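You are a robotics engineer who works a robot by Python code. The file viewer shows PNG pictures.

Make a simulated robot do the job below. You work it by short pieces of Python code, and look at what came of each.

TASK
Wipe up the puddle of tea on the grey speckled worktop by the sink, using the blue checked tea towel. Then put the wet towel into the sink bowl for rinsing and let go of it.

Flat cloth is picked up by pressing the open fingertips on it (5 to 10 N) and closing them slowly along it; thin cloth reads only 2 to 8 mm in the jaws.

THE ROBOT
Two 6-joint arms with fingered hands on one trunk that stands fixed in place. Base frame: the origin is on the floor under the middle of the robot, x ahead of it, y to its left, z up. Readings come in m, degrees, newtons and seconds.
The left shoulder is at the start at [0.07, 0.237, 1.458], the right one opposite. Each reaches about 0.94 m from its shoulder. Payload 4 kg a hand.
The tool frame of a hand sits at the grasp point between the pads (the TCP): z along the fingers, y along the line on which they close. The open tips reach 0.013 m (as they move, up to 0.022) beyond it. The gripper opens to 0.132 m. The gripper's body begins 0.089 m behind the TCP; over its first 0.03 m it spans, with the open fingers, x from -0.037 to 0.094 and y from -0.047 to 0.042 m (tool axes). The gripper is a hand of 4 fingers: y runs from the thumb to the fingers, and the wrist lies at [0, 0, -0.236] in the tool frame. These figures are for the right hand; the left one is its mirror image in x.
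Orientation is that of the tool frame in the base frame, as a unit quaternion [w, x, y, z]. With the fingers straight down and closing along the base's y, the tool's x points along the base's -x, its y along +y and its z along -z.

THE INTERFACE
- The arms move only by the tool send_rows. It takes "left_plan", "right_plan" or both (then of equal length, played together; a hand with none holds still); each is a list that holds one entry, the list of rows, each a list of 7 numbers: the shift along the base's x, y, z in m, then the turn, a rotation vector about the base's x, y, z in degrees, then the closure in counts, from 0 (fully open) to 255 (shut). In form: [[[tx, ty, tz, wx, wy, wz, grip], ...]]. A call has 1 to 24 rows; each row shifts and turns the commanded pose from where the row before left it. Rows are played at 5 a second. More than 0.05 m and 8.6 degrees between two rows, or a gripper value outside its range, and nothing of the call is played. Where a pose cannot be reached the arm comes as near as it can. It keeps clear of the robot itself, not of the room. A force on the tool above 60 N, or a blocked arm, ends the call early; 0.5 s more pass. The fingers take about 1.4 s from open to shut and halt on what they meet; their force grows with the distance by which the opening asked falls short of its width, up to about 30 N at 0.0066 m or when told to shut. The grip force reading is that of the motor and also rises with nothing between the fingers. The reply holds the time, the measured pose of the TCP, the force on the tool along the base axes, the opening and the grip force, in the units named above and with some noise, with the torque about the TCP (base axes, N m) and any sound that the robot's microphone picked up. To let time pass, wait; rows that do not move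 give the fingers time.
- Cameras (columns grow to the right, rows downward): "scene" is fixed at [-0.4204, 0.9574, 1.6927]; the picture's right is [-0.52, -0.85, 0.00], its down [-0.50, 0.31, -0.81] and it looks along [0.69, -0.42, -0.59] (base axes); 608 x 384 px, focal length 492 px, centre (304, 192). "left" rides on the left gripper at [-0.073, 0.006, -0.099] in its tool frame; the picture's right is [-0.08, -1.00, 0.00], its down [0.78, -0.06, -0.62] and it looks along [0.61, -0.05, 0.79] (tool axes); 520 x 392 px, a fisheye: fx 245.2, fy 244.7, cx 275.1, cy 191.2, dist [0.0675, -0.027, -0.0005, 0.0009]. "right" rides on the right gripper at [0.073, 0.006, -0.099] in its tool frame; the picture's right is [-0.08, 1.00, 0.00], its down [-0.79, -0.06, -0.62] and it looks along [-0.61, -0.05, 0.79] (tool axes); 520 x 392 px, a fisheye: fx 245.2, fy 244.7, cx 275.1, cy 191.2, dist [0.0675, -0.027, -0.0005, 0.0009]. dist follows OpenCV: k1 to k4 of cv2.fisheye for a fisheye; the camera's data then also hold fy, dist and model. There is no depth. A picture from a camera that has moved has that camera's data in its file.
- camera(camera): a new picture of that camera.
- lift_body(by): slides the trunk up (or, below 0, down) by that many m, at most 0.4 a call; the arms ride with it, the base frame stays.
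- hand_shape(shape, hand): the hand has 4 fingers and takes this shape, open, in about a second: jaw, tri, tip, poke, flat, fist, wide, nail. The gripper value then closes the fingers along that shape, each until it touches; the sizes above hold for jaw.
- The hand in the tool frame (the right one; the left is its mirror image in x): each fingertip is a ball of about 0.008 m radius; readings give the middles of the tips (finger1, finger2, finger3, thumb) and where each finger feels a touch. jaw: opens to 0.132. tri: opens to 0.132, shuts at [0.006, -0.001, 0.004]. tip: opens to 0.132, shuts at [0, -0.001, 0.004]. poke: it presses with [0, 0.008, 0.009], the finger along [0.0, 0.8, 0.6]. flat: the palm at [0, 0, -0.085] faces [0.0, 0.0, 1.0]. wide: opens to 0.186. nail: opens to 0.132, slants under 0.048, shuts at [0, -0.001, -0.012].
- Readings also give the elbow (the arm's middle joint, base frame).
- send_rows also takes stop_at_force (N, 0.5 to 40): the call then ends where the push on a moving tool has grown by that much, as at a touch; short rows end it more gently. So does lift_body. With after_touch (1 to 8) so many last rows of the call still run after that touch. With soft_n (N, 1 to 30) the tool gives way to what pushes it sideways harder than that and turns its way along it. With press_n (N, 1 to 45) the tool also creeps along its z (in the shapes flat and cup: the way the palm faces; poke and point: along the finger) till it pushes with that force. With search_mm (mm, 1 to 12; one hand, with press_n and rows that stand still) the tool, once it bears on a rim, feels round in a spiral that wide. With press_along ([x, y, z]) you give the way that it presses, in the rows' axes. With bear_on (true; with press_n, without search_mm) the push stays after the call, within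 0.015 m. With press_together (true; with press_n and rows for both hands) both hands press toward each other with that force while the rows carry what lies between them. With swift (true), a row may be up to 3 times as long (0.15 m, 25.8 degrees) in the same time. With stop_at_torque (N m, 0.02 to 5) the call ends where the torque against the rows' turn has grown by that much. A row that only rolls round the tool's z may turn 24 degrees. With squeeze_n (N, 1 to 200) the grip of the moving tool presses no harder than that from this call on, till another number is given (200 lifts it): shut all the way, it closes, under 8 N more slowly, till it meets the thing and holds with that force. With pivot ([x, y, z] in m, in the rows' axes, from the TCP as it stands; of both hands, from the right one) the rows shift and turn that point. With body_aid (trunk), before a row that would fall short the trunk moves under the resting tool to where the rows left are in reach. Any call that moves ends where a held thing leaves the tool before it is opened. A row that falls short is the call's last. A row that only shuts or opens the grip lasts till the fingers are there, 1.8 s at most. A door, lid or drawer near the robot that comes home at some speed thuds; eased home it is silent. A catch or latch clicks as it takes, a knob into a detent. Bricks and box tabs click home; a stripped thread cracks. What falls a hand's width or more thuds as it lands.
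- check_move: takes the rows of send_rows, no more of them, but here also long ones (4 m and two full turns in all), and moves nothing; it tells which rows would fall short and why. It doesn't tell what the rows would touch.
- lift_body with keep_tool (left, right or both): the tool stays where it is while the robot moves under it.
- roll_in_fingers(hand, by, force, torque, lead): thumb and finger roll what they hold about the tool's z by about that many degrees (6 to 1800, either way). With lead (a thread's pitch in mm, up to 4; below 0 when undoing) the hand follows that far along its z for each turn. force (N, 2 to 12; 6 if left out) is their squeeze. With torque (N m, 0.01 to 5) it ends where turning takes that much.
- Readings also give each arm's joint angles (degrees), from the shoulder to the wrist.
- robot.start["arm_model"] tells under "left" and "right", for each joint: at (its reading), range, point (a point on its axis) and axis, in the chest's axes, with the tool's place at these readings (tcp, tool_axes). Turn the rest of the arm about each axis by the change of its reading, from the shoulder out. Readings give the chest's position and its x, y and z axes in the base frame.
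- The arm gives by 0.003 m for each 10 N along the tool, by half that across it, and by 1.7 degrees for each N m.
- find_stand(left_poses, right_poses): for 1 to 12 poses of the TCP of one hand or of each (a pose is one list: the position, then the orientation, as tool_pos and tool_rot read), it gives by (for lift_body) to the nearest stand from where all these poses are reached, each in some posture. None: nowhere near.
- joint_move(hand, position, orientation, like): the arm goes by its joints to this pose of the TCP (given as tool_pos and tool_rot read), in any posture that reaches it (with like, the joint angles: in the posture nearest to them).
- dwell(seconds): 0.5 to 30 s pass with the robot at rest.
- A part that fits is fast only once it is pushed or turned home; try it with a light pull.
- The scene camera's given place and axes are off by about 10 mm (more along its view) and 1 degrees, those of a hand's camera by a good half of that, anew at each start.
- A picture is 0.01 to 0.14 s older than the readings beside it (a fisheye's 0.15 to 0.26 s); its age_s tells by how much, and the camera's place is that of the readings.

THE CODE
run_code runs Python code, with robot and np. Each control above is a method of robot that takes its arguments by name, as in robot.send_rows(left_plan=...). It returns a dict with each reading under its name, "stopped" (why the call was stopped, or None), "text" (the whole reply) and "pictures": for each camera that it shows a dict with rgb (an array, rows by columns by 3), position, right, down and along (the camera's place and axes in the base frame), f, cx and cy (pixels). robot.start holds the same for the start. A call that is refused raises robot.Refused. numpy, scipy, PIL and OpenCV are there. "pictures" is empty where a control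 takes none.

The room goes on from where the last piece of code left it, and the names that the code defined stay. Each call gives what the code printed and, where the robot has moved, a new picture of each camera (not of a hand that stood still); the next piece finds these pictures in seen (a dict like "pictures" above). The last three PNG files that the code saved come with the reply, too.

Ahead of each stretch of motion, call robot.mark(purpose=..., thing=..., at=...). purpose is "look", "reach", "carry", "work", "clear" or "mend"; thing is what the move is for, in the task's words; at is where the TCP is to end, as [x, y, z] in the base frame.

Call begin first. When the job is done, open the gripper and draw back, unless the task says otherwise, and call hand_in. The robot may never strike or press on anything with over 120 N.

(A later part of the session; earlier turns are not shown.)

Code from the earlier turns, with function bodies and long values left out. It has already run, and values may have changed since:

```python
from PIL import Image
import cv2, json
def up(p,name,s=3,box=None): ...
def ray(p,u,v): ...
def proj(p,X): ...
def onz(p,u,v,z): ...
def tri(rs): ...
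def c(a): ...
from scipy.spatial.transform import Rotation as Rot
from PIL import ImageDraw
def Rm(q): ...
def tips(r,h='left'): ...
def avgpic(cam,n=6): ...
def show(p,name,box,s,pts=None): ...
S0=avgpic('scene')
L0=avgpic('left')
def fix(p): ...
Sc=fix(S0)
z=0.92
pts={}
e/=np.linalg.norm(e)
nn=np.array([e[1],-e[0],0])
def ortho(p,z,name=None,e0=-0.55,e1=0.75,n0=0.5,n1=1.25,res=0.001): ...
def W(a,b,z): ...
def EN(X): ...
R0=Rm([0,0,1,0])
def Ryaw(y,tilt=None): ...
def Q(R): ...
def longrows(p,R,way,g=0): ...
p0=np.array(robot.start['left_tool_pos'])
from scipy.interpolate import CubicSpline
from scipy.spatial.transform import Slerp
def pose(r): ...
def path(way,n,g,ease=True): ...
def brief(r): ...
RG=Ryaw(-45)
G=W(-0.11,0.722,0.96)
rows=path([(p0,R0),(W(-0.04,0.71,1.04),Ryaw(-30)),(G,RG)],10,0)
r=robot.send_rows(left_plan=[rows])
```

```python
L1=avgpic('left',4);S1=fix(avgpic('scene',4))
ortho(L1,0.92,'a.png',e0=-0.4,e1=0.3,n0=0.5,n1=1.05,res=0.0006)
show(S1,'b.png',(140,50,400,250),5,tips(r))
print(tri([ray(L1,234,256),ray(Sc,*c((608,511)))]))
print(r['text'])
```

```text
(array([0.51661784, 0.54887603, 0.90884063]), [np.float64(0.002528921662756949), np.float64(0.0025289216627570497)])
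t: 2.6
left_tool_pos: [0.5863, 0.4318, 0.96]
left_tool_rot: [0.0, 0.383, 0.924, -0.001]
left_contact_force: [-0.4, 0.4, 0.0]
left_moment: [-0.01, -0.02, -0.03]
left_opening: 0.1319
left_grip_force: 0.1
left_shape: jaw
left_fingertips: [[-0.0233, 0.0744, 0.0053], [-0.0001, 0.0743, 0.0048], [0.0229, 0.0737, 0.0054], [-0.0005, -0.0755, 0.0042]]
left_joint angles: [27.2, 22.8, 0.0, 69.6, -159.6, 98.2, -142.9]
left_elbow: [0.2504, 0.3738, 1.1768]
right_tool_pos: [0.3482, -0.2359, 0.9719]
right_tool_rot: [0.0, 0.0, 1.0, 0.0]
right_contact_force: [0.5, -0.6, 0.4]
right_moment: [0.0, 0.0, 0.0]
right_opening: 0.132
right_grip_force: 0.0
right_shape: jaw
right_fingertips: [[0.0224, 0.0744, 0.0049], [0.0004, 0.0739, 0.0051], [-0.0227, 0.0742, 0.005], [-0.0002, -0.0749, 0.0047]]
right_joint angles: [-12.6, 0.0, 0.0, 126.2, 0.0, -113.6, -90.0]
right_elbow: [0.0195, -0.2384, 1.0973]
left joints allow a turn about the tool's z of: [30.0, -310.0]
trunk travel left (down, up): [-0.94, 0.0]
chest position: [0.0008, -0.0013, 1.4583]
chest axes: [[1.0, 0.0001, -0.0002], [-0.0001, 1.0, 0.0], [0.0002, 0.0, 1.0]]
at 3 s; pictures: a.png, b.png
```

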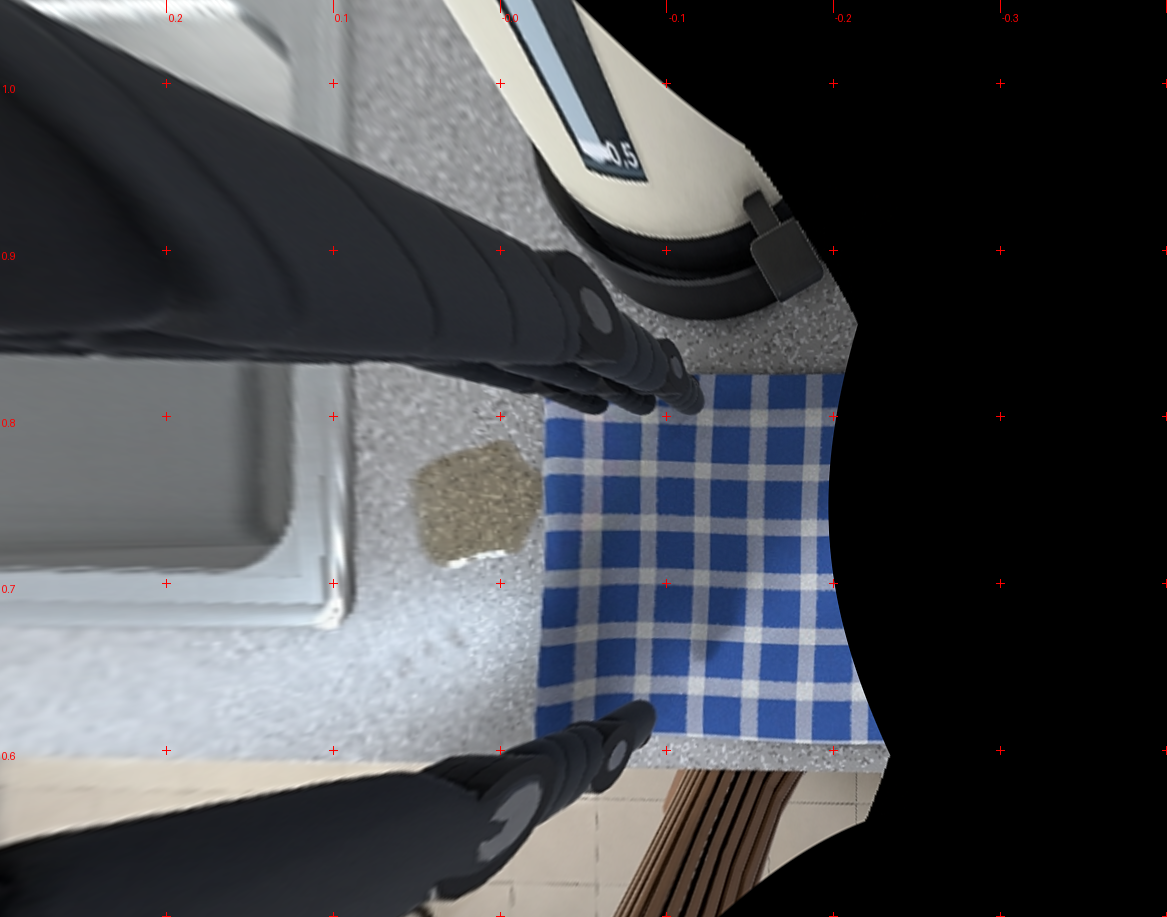

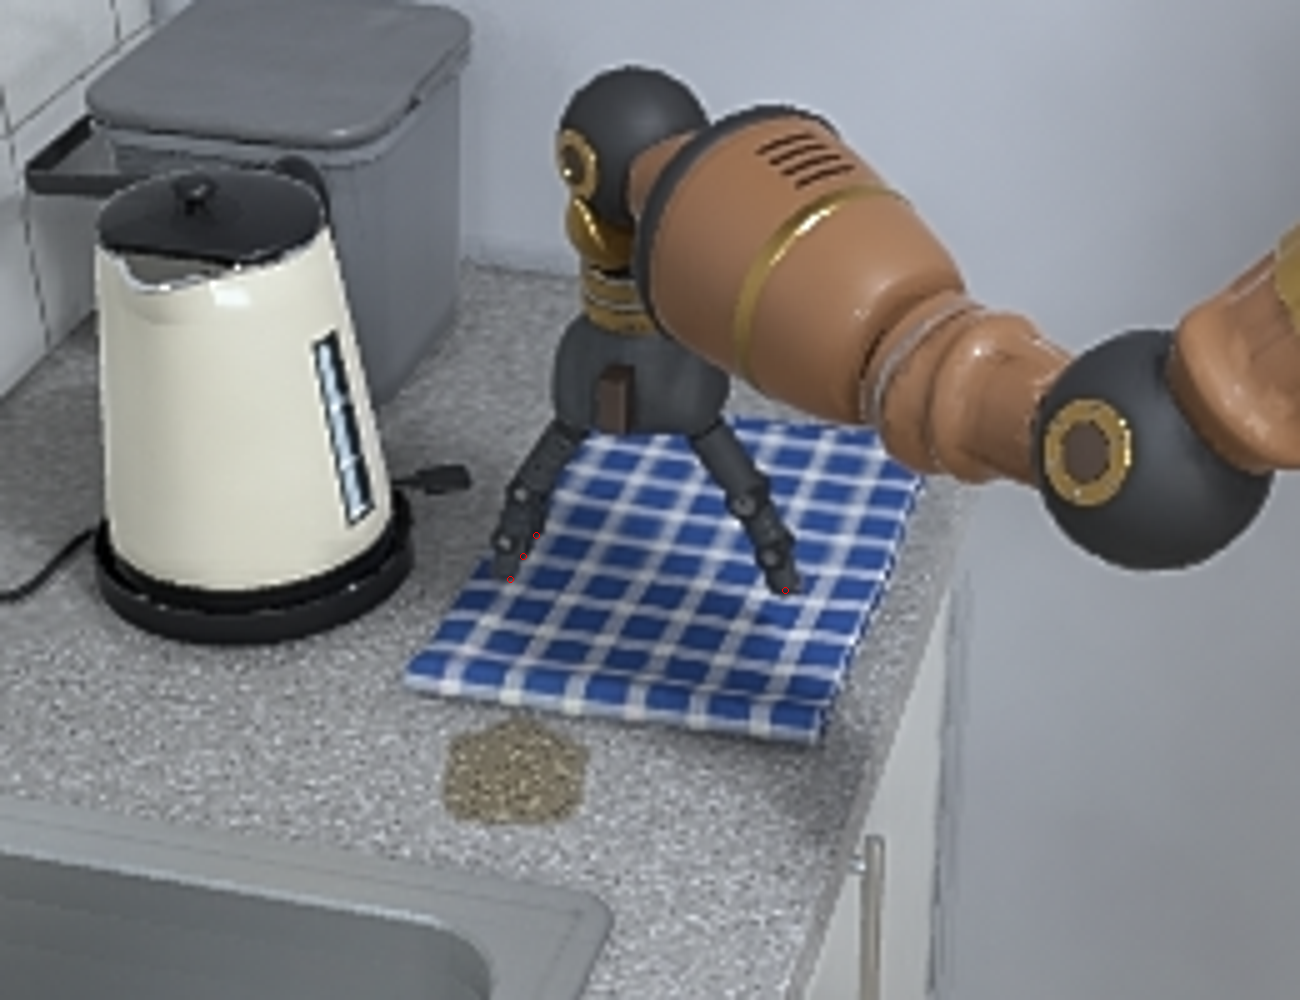

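```python
rows=[[0,0,-0.005,0,0,0,0]]*11
r=robot.send_rows(left_plan=[rows],stop_at_force=4);brief(r);print(r['text'])
```

```text
t 4.9 stop stopped in row 9 (left hand): the force on the tool changed by as much as was asked; the commanded pose now lies on the row's line, as far along as the tool got EN [-0.1109  0.7211  0.9265] rot [0.0, 0.383, 0.924, 0.0] F [-0.3, -0.3, 1.1] open 0.132 gf 0.1 j [27.3, 21.5, 0.0, 64.2, -161.0, 93.0, -144.2]
t: 4.9
left_tool_pos: [0.5874, 0.4328, 0.9265]
left_tool_rot: [0.0, 0.383, 0.924, 0.0]
left_contact_force: [-0.3, -0.3, 1.1]
left_moment: [0.06, -0.05, -0.01]
left_opening: 0.132
left_grip_force: 0.1
left_shape: jaw
left_fingertips: [[-0.0233, 0.0744, 0.0053], [-0.0001, 0.0743, 0.0048], [0.0229, 0.0737, 0.0054], [0.0001, -0.0759, 0.0025]]
left_joint angles: [27.3, 21.5, 0.0, 64.2, -161.0, 93.0, -144.2]
left_elbow: [0.2513, 0.3645, 1.1769]
right_tool_pos: [0.3484, -0.2357, 0.9719]
right_tool_rot: [-0.001, 0.0, 1.0, 0.0]
right_contact_force: [-0.9, -0.1, 0.0]
right_moment: [0.02, 0.03, 0.0]
right_opening: 0.132
right_grip_force: 0.0
right_shape: jaw
right_fingertips: [[0.0224, 0.0744, 0.0049], [0.0004, 0.0739, 0.0051], [-0.0227, 0.0742, 0.005], [-0.0002, -0.0749, 0.0047]]
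right_joint angles: [-12.6, 0.0, 0.0, 126.2, 0.0, -113.6, -90.0]
right_elbow: [0.0195, -0.2384, 1.0973]
left joints allow a turn about the tool's z of: [20.0, -310.0]
trunk travel left (down, up): [-0.94, 0.0]
chest position: [0.001, -0.001, 1.4582]
chest axes: [[1.0, 0.0001, -0.0004], [-0.0001, 1.0, -0.0002], [0.0004, 0.0002, 1.0]]
stopped in row 9 (left hand): the force on the tool changed by as much as was asked; the commanded pose now lies on the row's line, as far along as the tool got
at 5 s; pictures: scene, left
```

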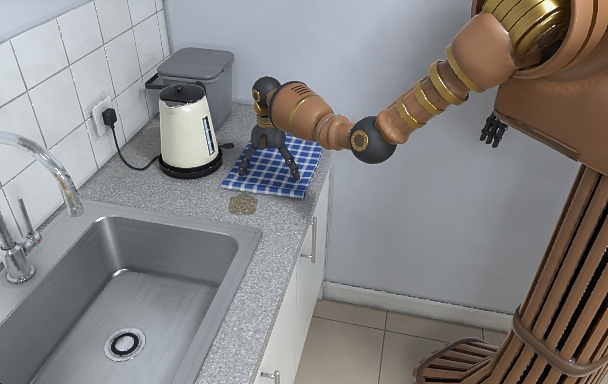

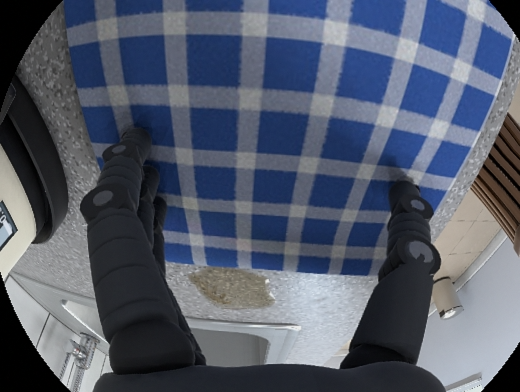

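```python
gs=[0,0,0]+list(np.linspace(0,255,17)[1:])+[255,255]
rows=[[0,0,0,0,0,0,float(g)] for g in gs]
r=robot.send_rows(left_plan=[rows],press_n=7);brief(r);print(r['text'])
S2=fix(avgpic('scene',3));show(S2,'b.png',(140,50,400,250),5)
```

```text
t 12.8 stop None EN [-0.1105  0.7213  0.9265] rot [0.002, 0.383, 0.924, 0.003] F [1.2, 1.5, 7.7] open 0.0186 gf 30.2 j [27.1, 21.5, 0.0, 64.3, -161.2, 92.6, -144.2]
t: 12.8
left_tool_pos: [0.5872, 0.4332, 0.9265]
left_tool_rot: [0.002, 0.383, 0.924, 0.003]
left_contact_force: [1.2, 1.5, 7.7]
left_mean force: [0.19, 0.25, 6.44]
left_moment: [0.12, -0.1, 0.0]
left_opening: 0.0186
left_grip_force: 30.2
left_shape: jaw
left_fingertips: [[-0.0232, 0.0138, 0.0027], [-0.0002, 0.0158, 0.0035], [0.0238, 0.0131, 0.0044], [0.0008, -0.007, -0.0022]]
left_joint angles: [27.1, 21.5, 0.0, 64.3, -161.2, 92.6, -144.2]
left_elbow: [0.2497, 0.3673, 1.1749]
right_tool_pos: [0.3477, -0.2362, 0.9721]
right_tool_rot: [0.0, 0.0, 1.0, 0.0]
right_contact_force: [0.4, 0.5, 0.0]
right_mean force: [0.02, 0.0, -0.01]
right_moment: [0.01, -0.01, 0.01]
right_opening: 0.132
right_grip_force: 0.1
right_shape: jaw
right_fingertips: [[0.0224, 0.0744, 0.0049], [0.0004, 0.0739, 0.0051], [-0.0227, 0.0742, 0.005], [-0.0002, -0.0749, 0.0047]]
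right_joint angles: [-12.6, 0.0, 0.0, 126.2, 0.0, -113.6, -90.0]
right_elbow: [0.0195, -0.2384, 1.0973]
left joints allow a turn about the tool's z of: [20.0, -310.0]
trunk travel left (down, up): [-0.94, 0.0]
chest position: [-0.0015, -0.0014, 1.4572]
chest axes: [[1.0, 0.0001, 0.0004], [-0.0001, 1.0, 0.0004], [-0.0004, -0.0004, 1.0]]
at 13 s; pictures: scene, left, b.png
```

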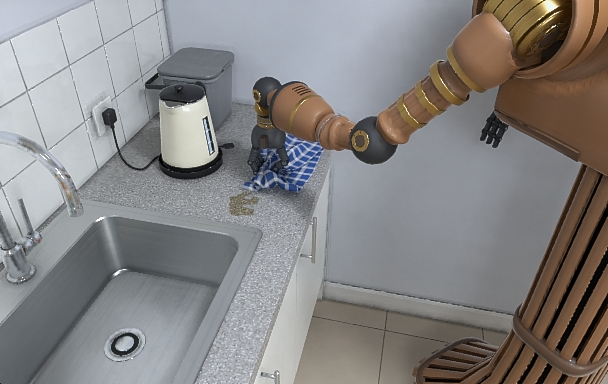

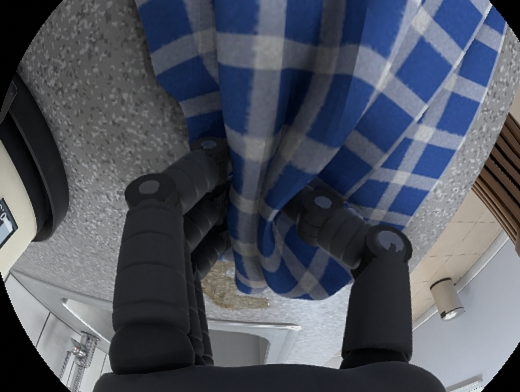

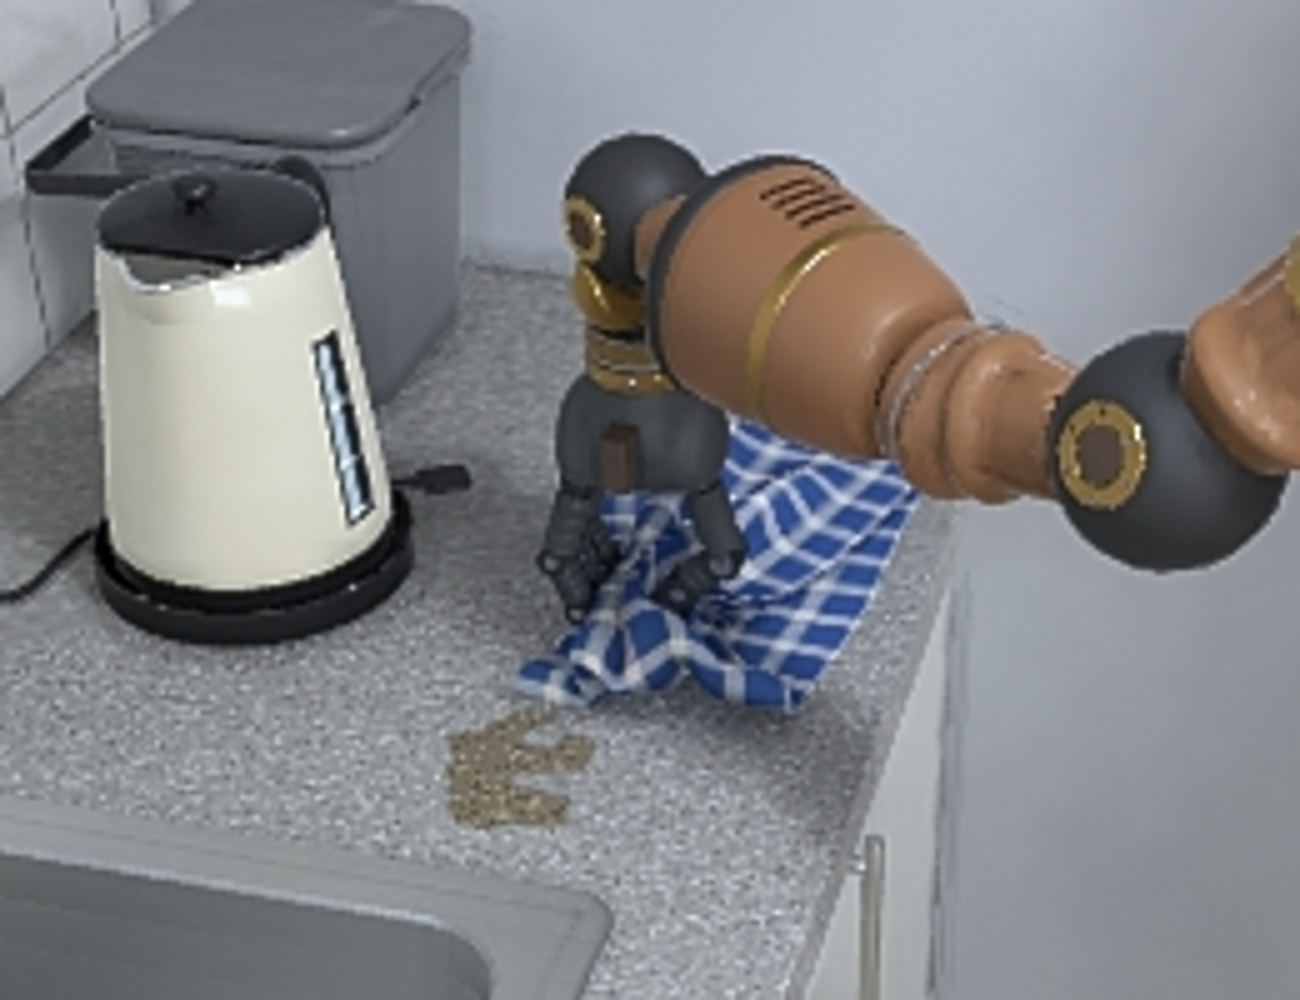

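```python
ortho(S2,0.91,'a.png',e0=-0.4,e1=0.3,n0=0.5,n1=1.05,res=0.0006)
p,R=pose(r)
T=W(0.015,0.75,0.938)
robot.mark(purpose='carry',thing='blue checked tea towel onto the puddle of tea',at=[float(x) for x in T])
rows=path([(p,RG),(W(-0.095,0.724,0.953),RG),(W(-0.045,0.737,0.968),RG),(W(0.0,0.747,0.957),RG),(T,RG)],10,255)
r=robot.send_rows(left_plan=[rows]);brief(r)
S3=fix(avgpic('scene',3));show(S3,'b.png',(140,70,400,270),5)
```

```text
max step 0.022 0.0
t 15.3 stop None EN [0.0145 0.7498 0.934 ] rot [0.0, 0.383, 0.924, -0.001] F [0.3, -0.7, 2.0] open 0.0153 gf 30.0 j [18.0, 36.6, 0.0, 68.7, -145.4, 90.6, -147.6]
at 15 s; pictures: scene, left, a.png, b.png
```

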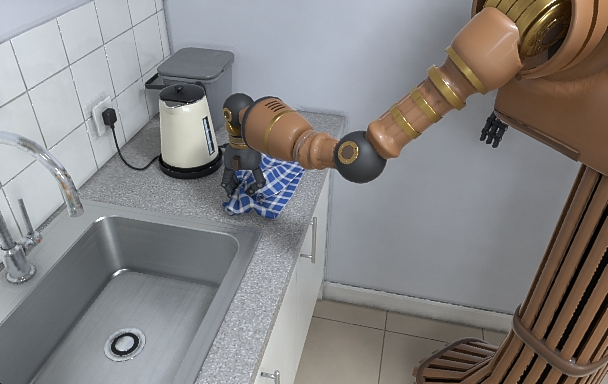

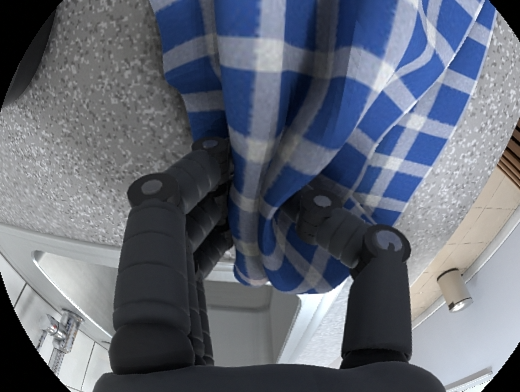

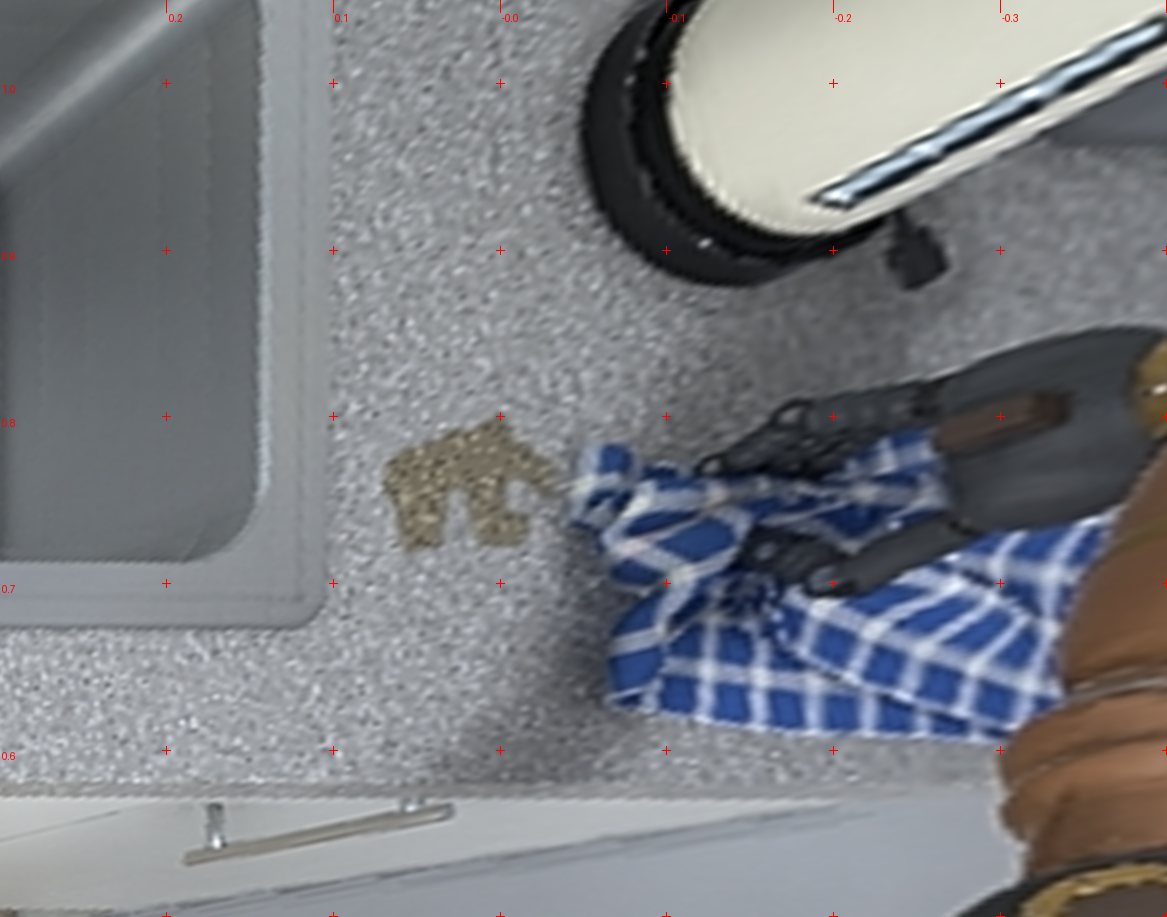

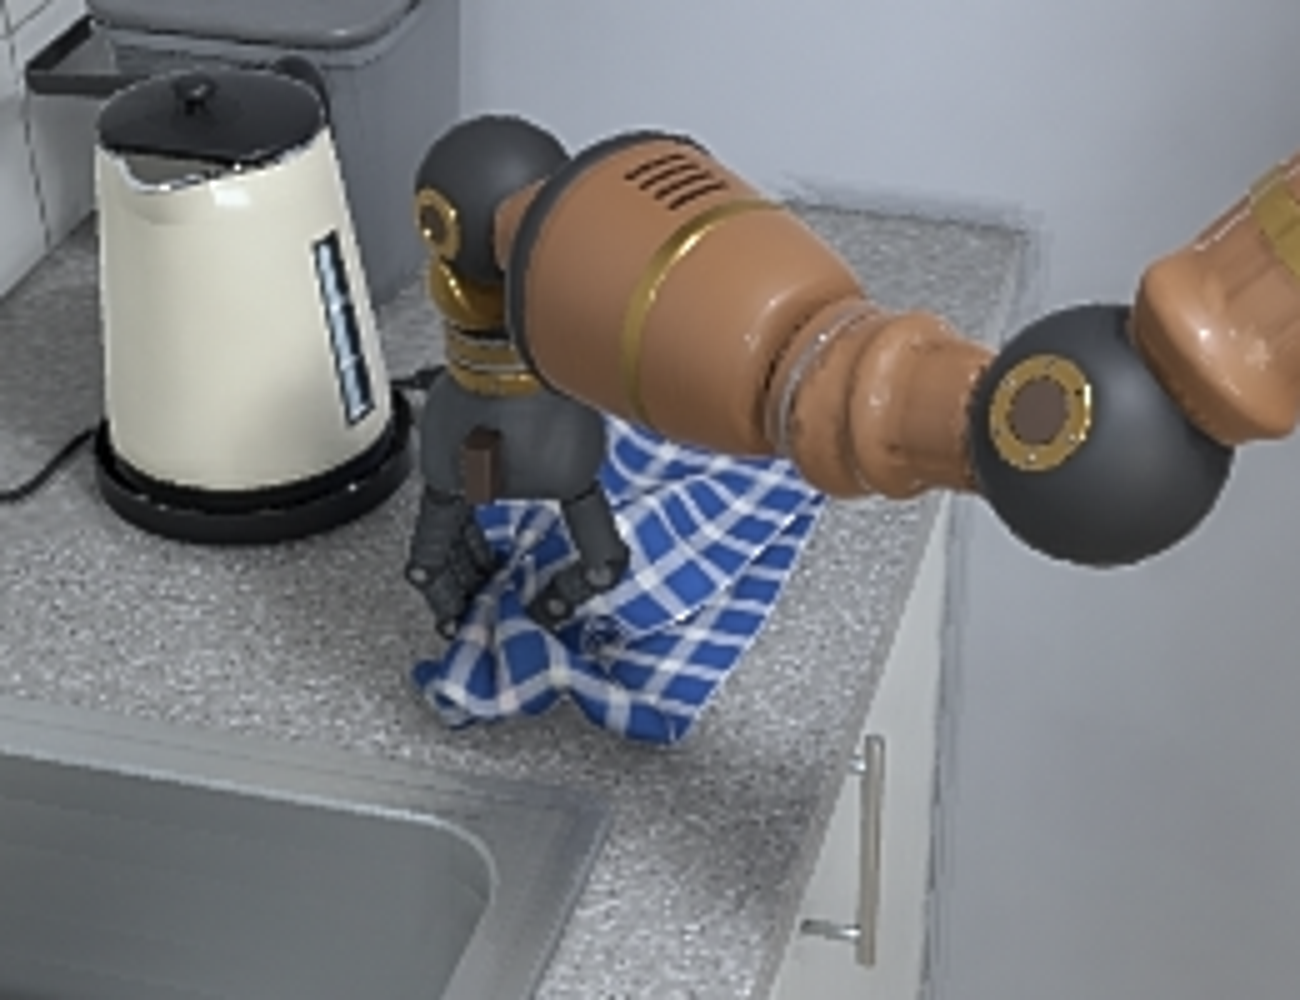

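```python
p,R=pose(r)
ce,cn,a,b=0.022,0.765,0.037,0.032
th=np.radians(np.linspace(-110,430,23));k=np.clip(0.5+0.5*(th-th[0])/np.radians(110),0,1)
X=np.array([W(ce+a*kk*np.cos(t),cn+b*kk*np.sin(t),p[2]) for t,kk in zip(th,k)]);X[0]=p
rows=[[0,0,0,0,0,0,255]]*2+[[float(d[0]),float(d[1]),0,0,0,0,255] for d in np.diff(X,axis=0)]
print(len(rows),robot.check_move(left_plan=[rows])['text'])
robot.mark(purpose='work',thing='wipe up the puddle of tea with the tea towel',at=[float(X[-1][0]),float(X[-1][1]),0.928])
r=robot.send_rows(left_plan=[rows],press_n=6);brief(r)
S4=fix(avgpic('scene',3));show(S4,'b.png',(140,70,400,270),5)
```

```text
24 every row is in reach
left fingertips at the last pose, as now bent (base frame): [[0.562, 0.582, 0.93], [0.547, 0.599, 0.929], [0.528, 0.613, 0.93], [0.53, 0.583, 0.935]]
t 20.7 stop None EN [0.037  0.7949 0.9283] rot [-0.002, 0.383, 0.924, 0.0] F [-2.6, 1.2, 4.5] open 0.0142 gf 29.5 j [26.4, 37.0, 0.0, 53.5, -147.4, 86.2, -156.0]
at 21 s; pictures: scene, left, b.png
```

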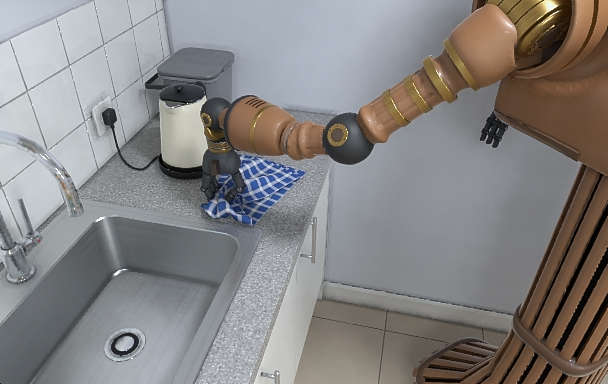

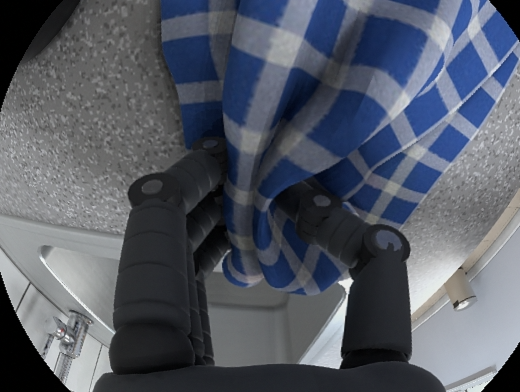

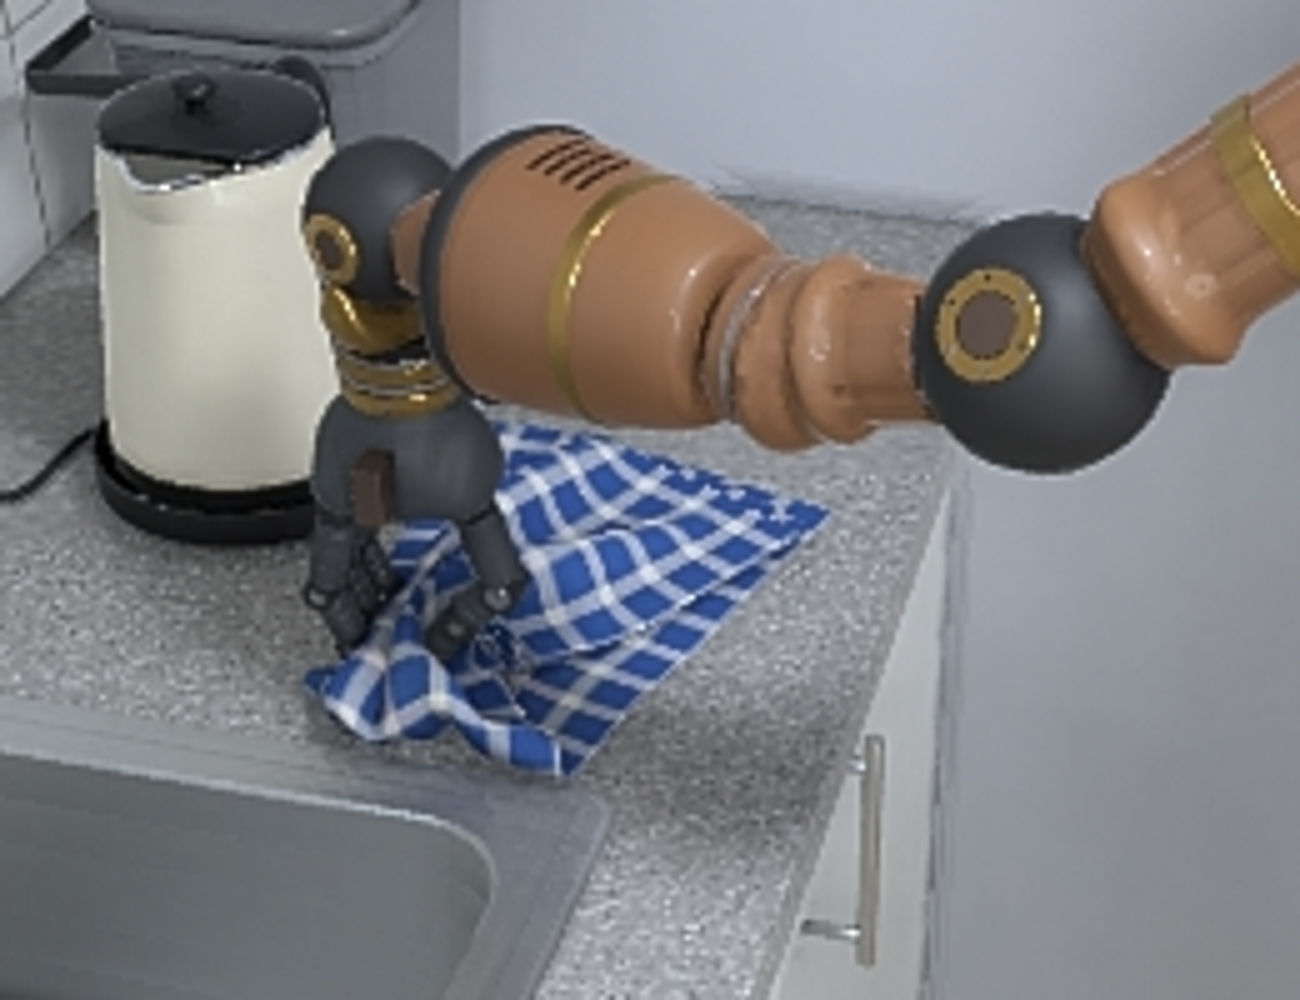

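```python
p,R=pose(r)
out=np.array([0.45,0.89,0]);out/=np.linalg.norm(out)
ax=np.cross([0,0,-1.],out)   # turns the fingers outward
def RT(t,y=-45): return Ryaw(y,ax*t)
print(RT(25)[:,2])
way=[(W(0.06,0.80,1.10),RT(8)),(W(0.16,0.815,1.22),RT(18)),(W(0.31,0.84,1.2),RT(25)),(W(0.32,0.85,1.05),RT(25)),(W(0.32,0.85,0.9),RT(27)),(W(0.32,0.85,0.85),RT(29)),(W(0.32,0.85,0.82),RT(30))]
print(robot.check_move(left_plan=longrows(p,R,way,255))['text'])
T=way[0][0]
robot.mark(purpose='carry',thing='wet tea towel to the sink bowl',at=[float(x) for x in W(0.32,0.85,0.84)])
rows=path([(p,RG),(W(0.042,0.796,1.0),RT(3)),way[0]],10,255)
r=robot.send_rows(left_plan=[rows]);brief(r)
S5=fix(avgpic('scene',6));show(S5,'b.png',(140,70,400,270),5)
ortho(S5,0.91,'a.png',e0=-0.4,e1=0.3,n0=0.5,n1=1.05,res=0.0006)
```

```text
[ 0.19069379  0.37714994 -0.90630779]
left hand would fall short: row 2, 3, 4, 5, 6, 7 (row 2: the arm can't take that pose from this posture; short by 0.026 m and 2.0 degrees; another posture of the arm reaches the last pose; with body_aid the robot looks for a place from which the rows are in reach)
left fingertips at the last pose, as now bent (base frame): [[0.401, 0.821, 0.818], [0.386, 0.839, 0.821], [0.366, 0.851, 0.824], [0.369, 0.822, 0.815]]
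max step 0.023 1.1
t 23.1 stop None EN [0.0569 0.8002 1.0969] rot [0.005, 0.384, 0.921, 0.068] F [0.3, 0.0, -0.6] open 0.0141 gf 29.4 j [21.1, 51.2, 0.0, 81.5, -137.5, 101.2, -143.6]
at 24 s; pictures: scene, left, b.png, a.png
```

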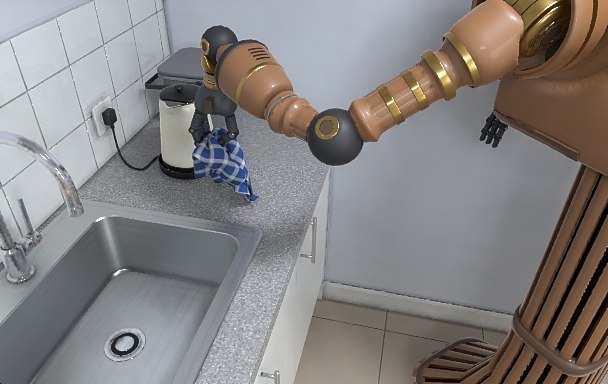

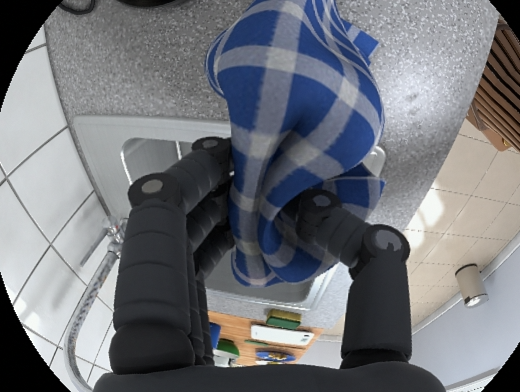

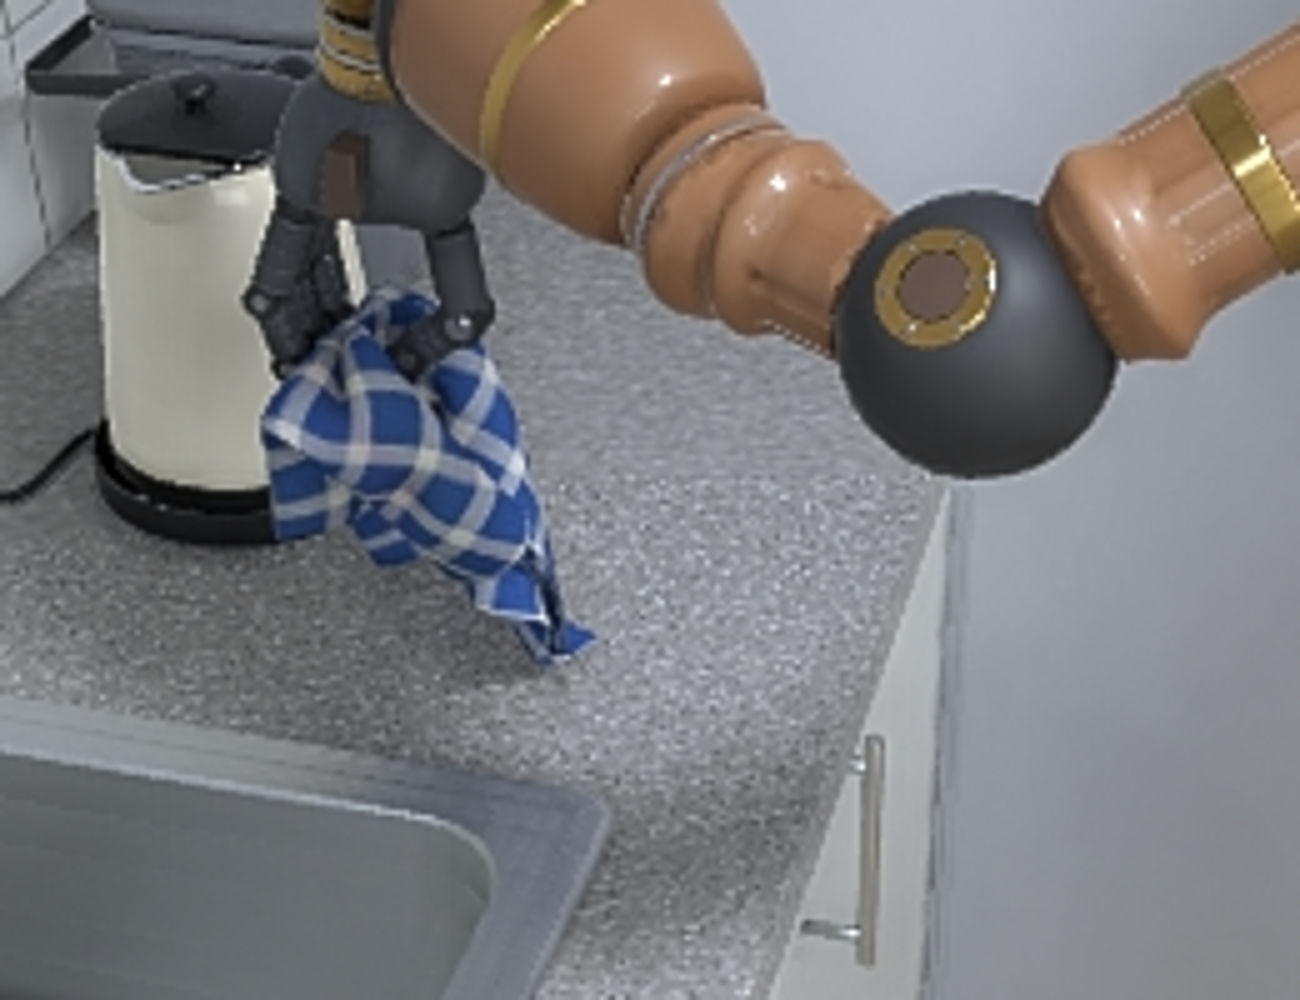

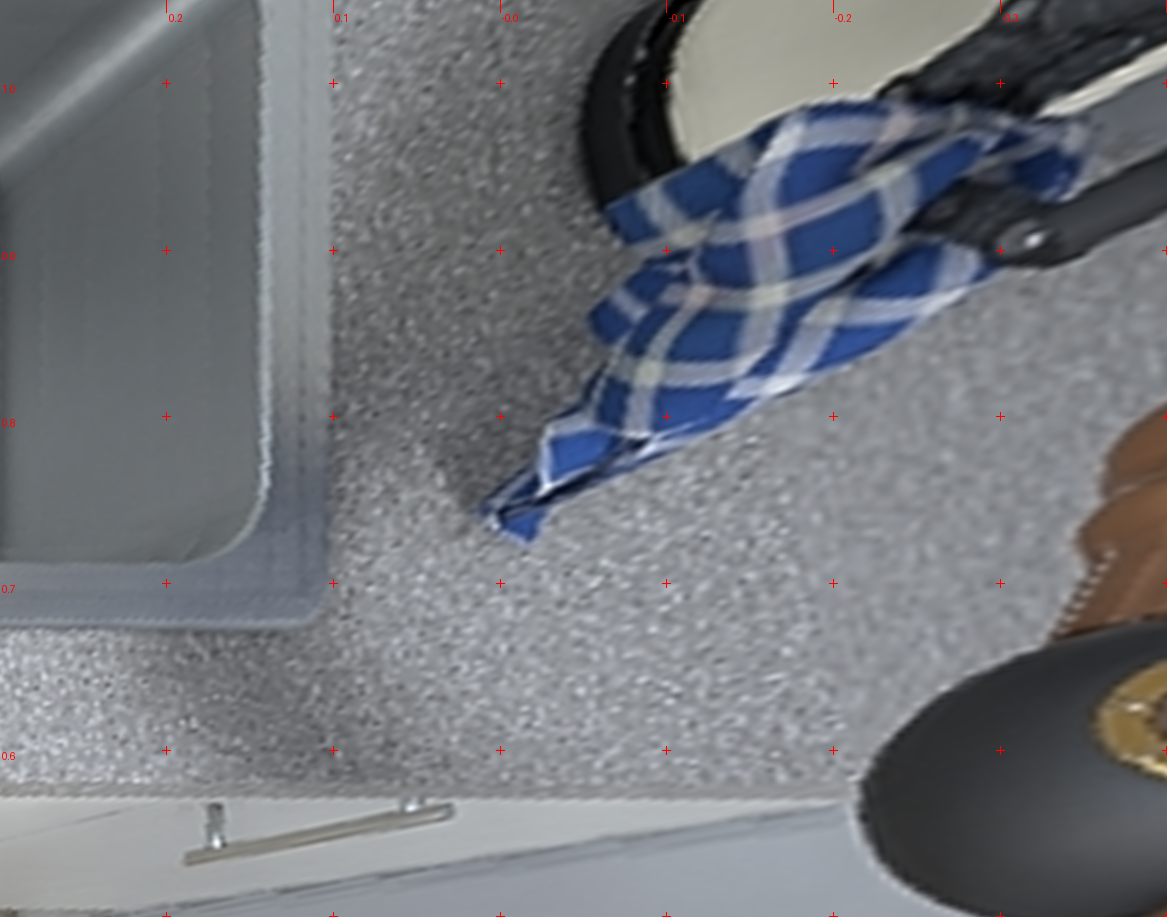

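```python
p,R=pose(r)
def RT2(t,y,az):
    o=np.array([np.cos(np.radians(az)),np.sin(np.radians(az)),0]);return Ryaw(y,np.cross([0,0,-1.],o)*t)
for y in (-45,-20,0):
  for az in (63,85):
    for t in (15,25):
        way=[(W(0.12,0.805,1.16),RT2(8+(t-8)*0.2,-45+(y+45)*0.3,az)),(W(0.22,0.82,1.17),RT2(8+(t-8)*0.5,-45+(y+45)*0.7,az)),(W(0.30,0.83,1.14),RT2(8+(t-8)*0.7,y,az)),(W(0.31,0.84,1.05),RT2(t,y,az)),(W(0.31,0.84,0.95),RT2(t,y,az)),(W(0.31,0.84,0.88),RT2(t+2,y,az)),(W(0.31,0.84,0.83),RT2(t+4,y,az))]
        print(y,az,t,robot.check_move(left_plan=longrows(p,R,way,255))['text'].split('\n')[0][:230])
```

```text
-45 63 15 left hand would fall short: row 2, 3, 4, 5, 7 (row 2: the arm can't take that pose from this posture; short by 0.054 m and 1.0 degrees; another posture of the arm reaches the last pose; with body_aid the robot looks for a place fr
-45 63 25 left hand would fall short: row 2, 3, 4, 5, 6 (row 2: the arm can't take that pose from this posture; short by 0.067 m and 4.0 degrees; another posture of the arm reaches the last pose; with body_aid the robot looks for a place fr
-45 85 15 left hand would fall short: row 2, 3, 4, 7 (row 2: the arm can't take that pose from this posture; short by 0.023 m and 0.0 degrees; the last pose is in reach with the trunk moved by -0.15 m; with body_aid the robot looks for a pl
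-45 85 25 left hand would fall short: row 2, 3, 4, 5 (row 2: the arm can't take that pose from this posture; short by 0.032 m and 2.0 degrees; another posture of the arm reaches the last pose; with body_aid the robot looks for a place from 
-20 63 15 left hand would fall short: row 2, 3, 4, 5 (row 2: the arm can't take that pose from this posture; short by 0.054 m and 5.0 degrees; another posture of the arm reaches the last pose; with body_aid the robot looks for a place from 
-20 63 25 left hand would fall short: row 2, 3, 4, 5, 6 (row 2: the arm can't take that pose from this posture; short by 0.067 m and 8.0 degrees; another posture of the arm reaches the last pose; with body_aid the robot looks for a place fr
-20 85 15 left hand would fall short: row 2, 3, 4, 7 (row 2: the arm can't take that pose from this posture; short by 0.023 m and 2.0 degrees; the last pose is in reach with the trunk moved by -0.15 m; with body_aid the robot looks for a pl
-20 85 25 left hand would fall short: row 2, 3, 4, 5 (row 2: the arm can't take that pose from this posture; short by 0.032 m and 3.0 degrees; another posture of the arm reaches the last pose; with body_aid the robot looks for a place from 
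0 63 15 left hand would fall short: row 2, 3, 4, 5 (row 2: the arm can't take that pose from this posture; short by 0.054 m and 9.0 degrees; another posture of the arm reaches the last pose; with body_aid the robot looks for a place from 
0 63 25 left hand would fall short: row 2, 3, 4, 5, 6, 7 (row 2: the arm can't take that pose from this posture; short by 0.067 m and 12.0 degrees; another posture of the arm reaches the last pose; with body_aid the robot looks for a plac
0 85 15 left hand would fall short: row 2, 3, 4, 7 (row 2: the arm can't take that pose from this posture; short by 0.023 m and 4.0 degrees; the last pose is in reach with the trunk moved by -0.15 m; with body_aid the robot looks for a pl
0 85 25 left hand would fall short: row 2, 3, 4, 5 (row 2: the arm can't take that pose from this posture; short by 0.033 m and 6.0 degrees; another posture of the arm reaches the last pose; with body_aid the robot looks for a place from
at 24 s; pictures: scene
```

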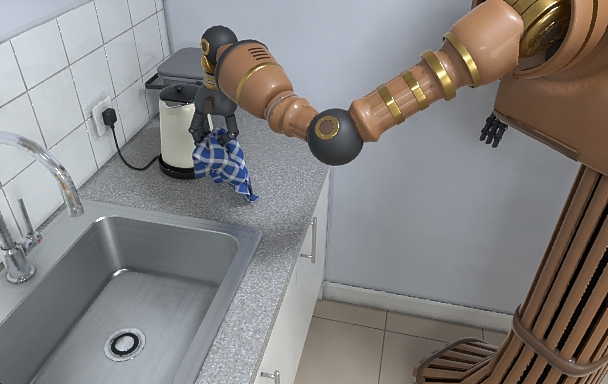

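```python
p,R=pose(r)
way1=[(p,R),(W(0.11,0.812,1.15),RT2(6,-42,63)),(W(0.21,0.832,1.165),RT2(4,-36,63)),(W(0.29,0.848,1.13),RT2(4,-31,63)),(W(0.315,0.852,1.05),RT2(9,-30,63))]
rows1=path(way1,14,255)
print(robot.check_move(left_plan=[rows1])['text'])
way2=[way1[-1],(W(0.315,0.85,0.95),RT2(18,-30,63)),(W(0.315,0.85,0.84),RT2(30,-30,63))]
rows2=path(way2,10,255)
print(robot.check_move(left_plan=[rows1+rows2])['text'])
L5=avgpic('left',3)
# spout from the two cameras
show(L5,'a.png',(0,180,200,392),4,np.array([W(0.38,0.9457,1.122),W(0.38,0.9762,1.2518),W(0.38,1.0383,1.2747),W(0.38,1.14,0.92),W(0.38,1.14,1.1)]))
```

```text
max step 0.036 2.0
every row is in reach
left fingertips at the last pose, as now bent (base frame): [[0.404, 0.828, 1.048], [0.385, 0.842, 1.049], [0.363, 0.849, 1.049], [0.373, 0.821, 1.051]]
max step 0.028 3.0
every row is in reach
left fingertips at the last pose, as now bent (base frame): [[0.402, 0.827, 0.843], [0.383, 0.84, 0.845], [0.361, 0.848, 0.844], [0.372, 0.82, 0.838]]
at 24 s; pictures: scene, a.png
```

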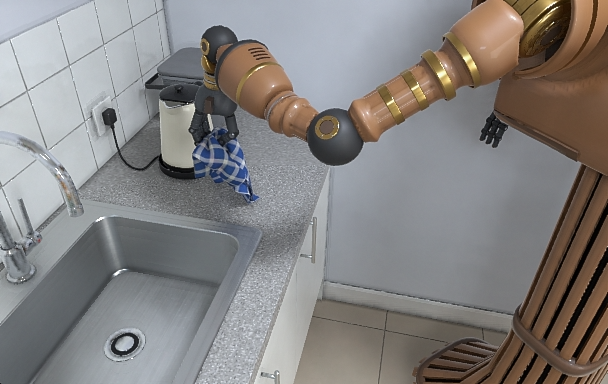

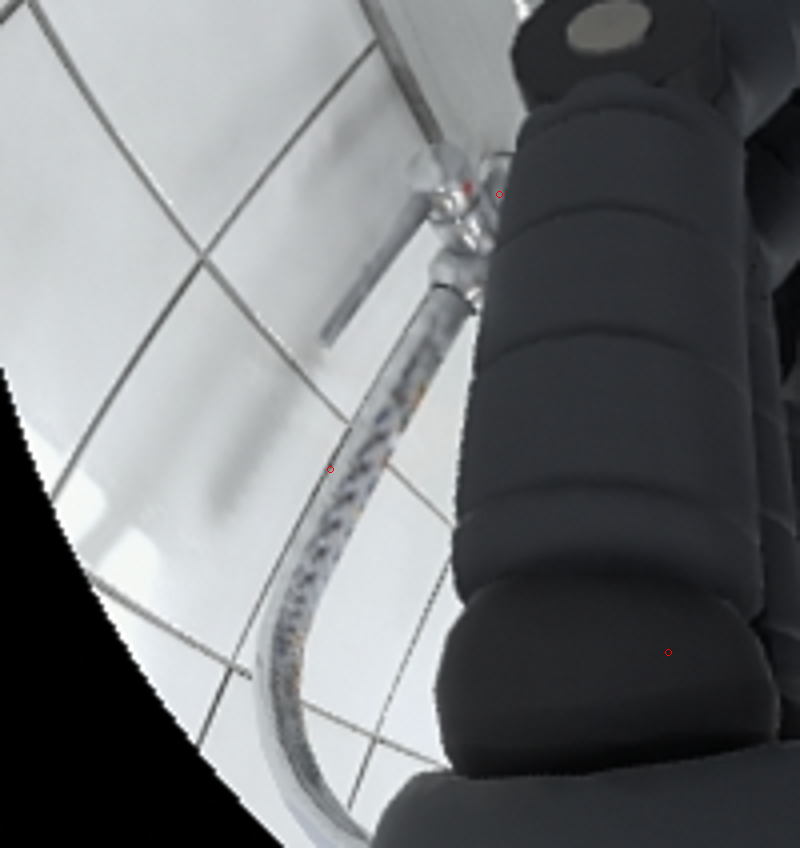

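```python
r=robot.send_rows(left_plan=[rows1]);brief(r)
S6=fix(avgpic('scene',8));show(S6,'b.png',(0,100,340,384),4)
ortho(S6,0.91,'a.png',e0=-0.4,e1=0.3,n0=0.5,n1=1.05,res=0.0006)
```

```text
t 27.8 stop None EN [0.3163 0.8513 1.0495] rot [0.015, 0.255, 0.964, 0.078] F [0.2, -0.1, -1.3] open 0.014 gf 30.1 j [-0.2, 72.7, 0.0, 54.4, -108.8, 72.0, -152.9]
at 30 s; pictures: scene, left, b.png, a.png
```

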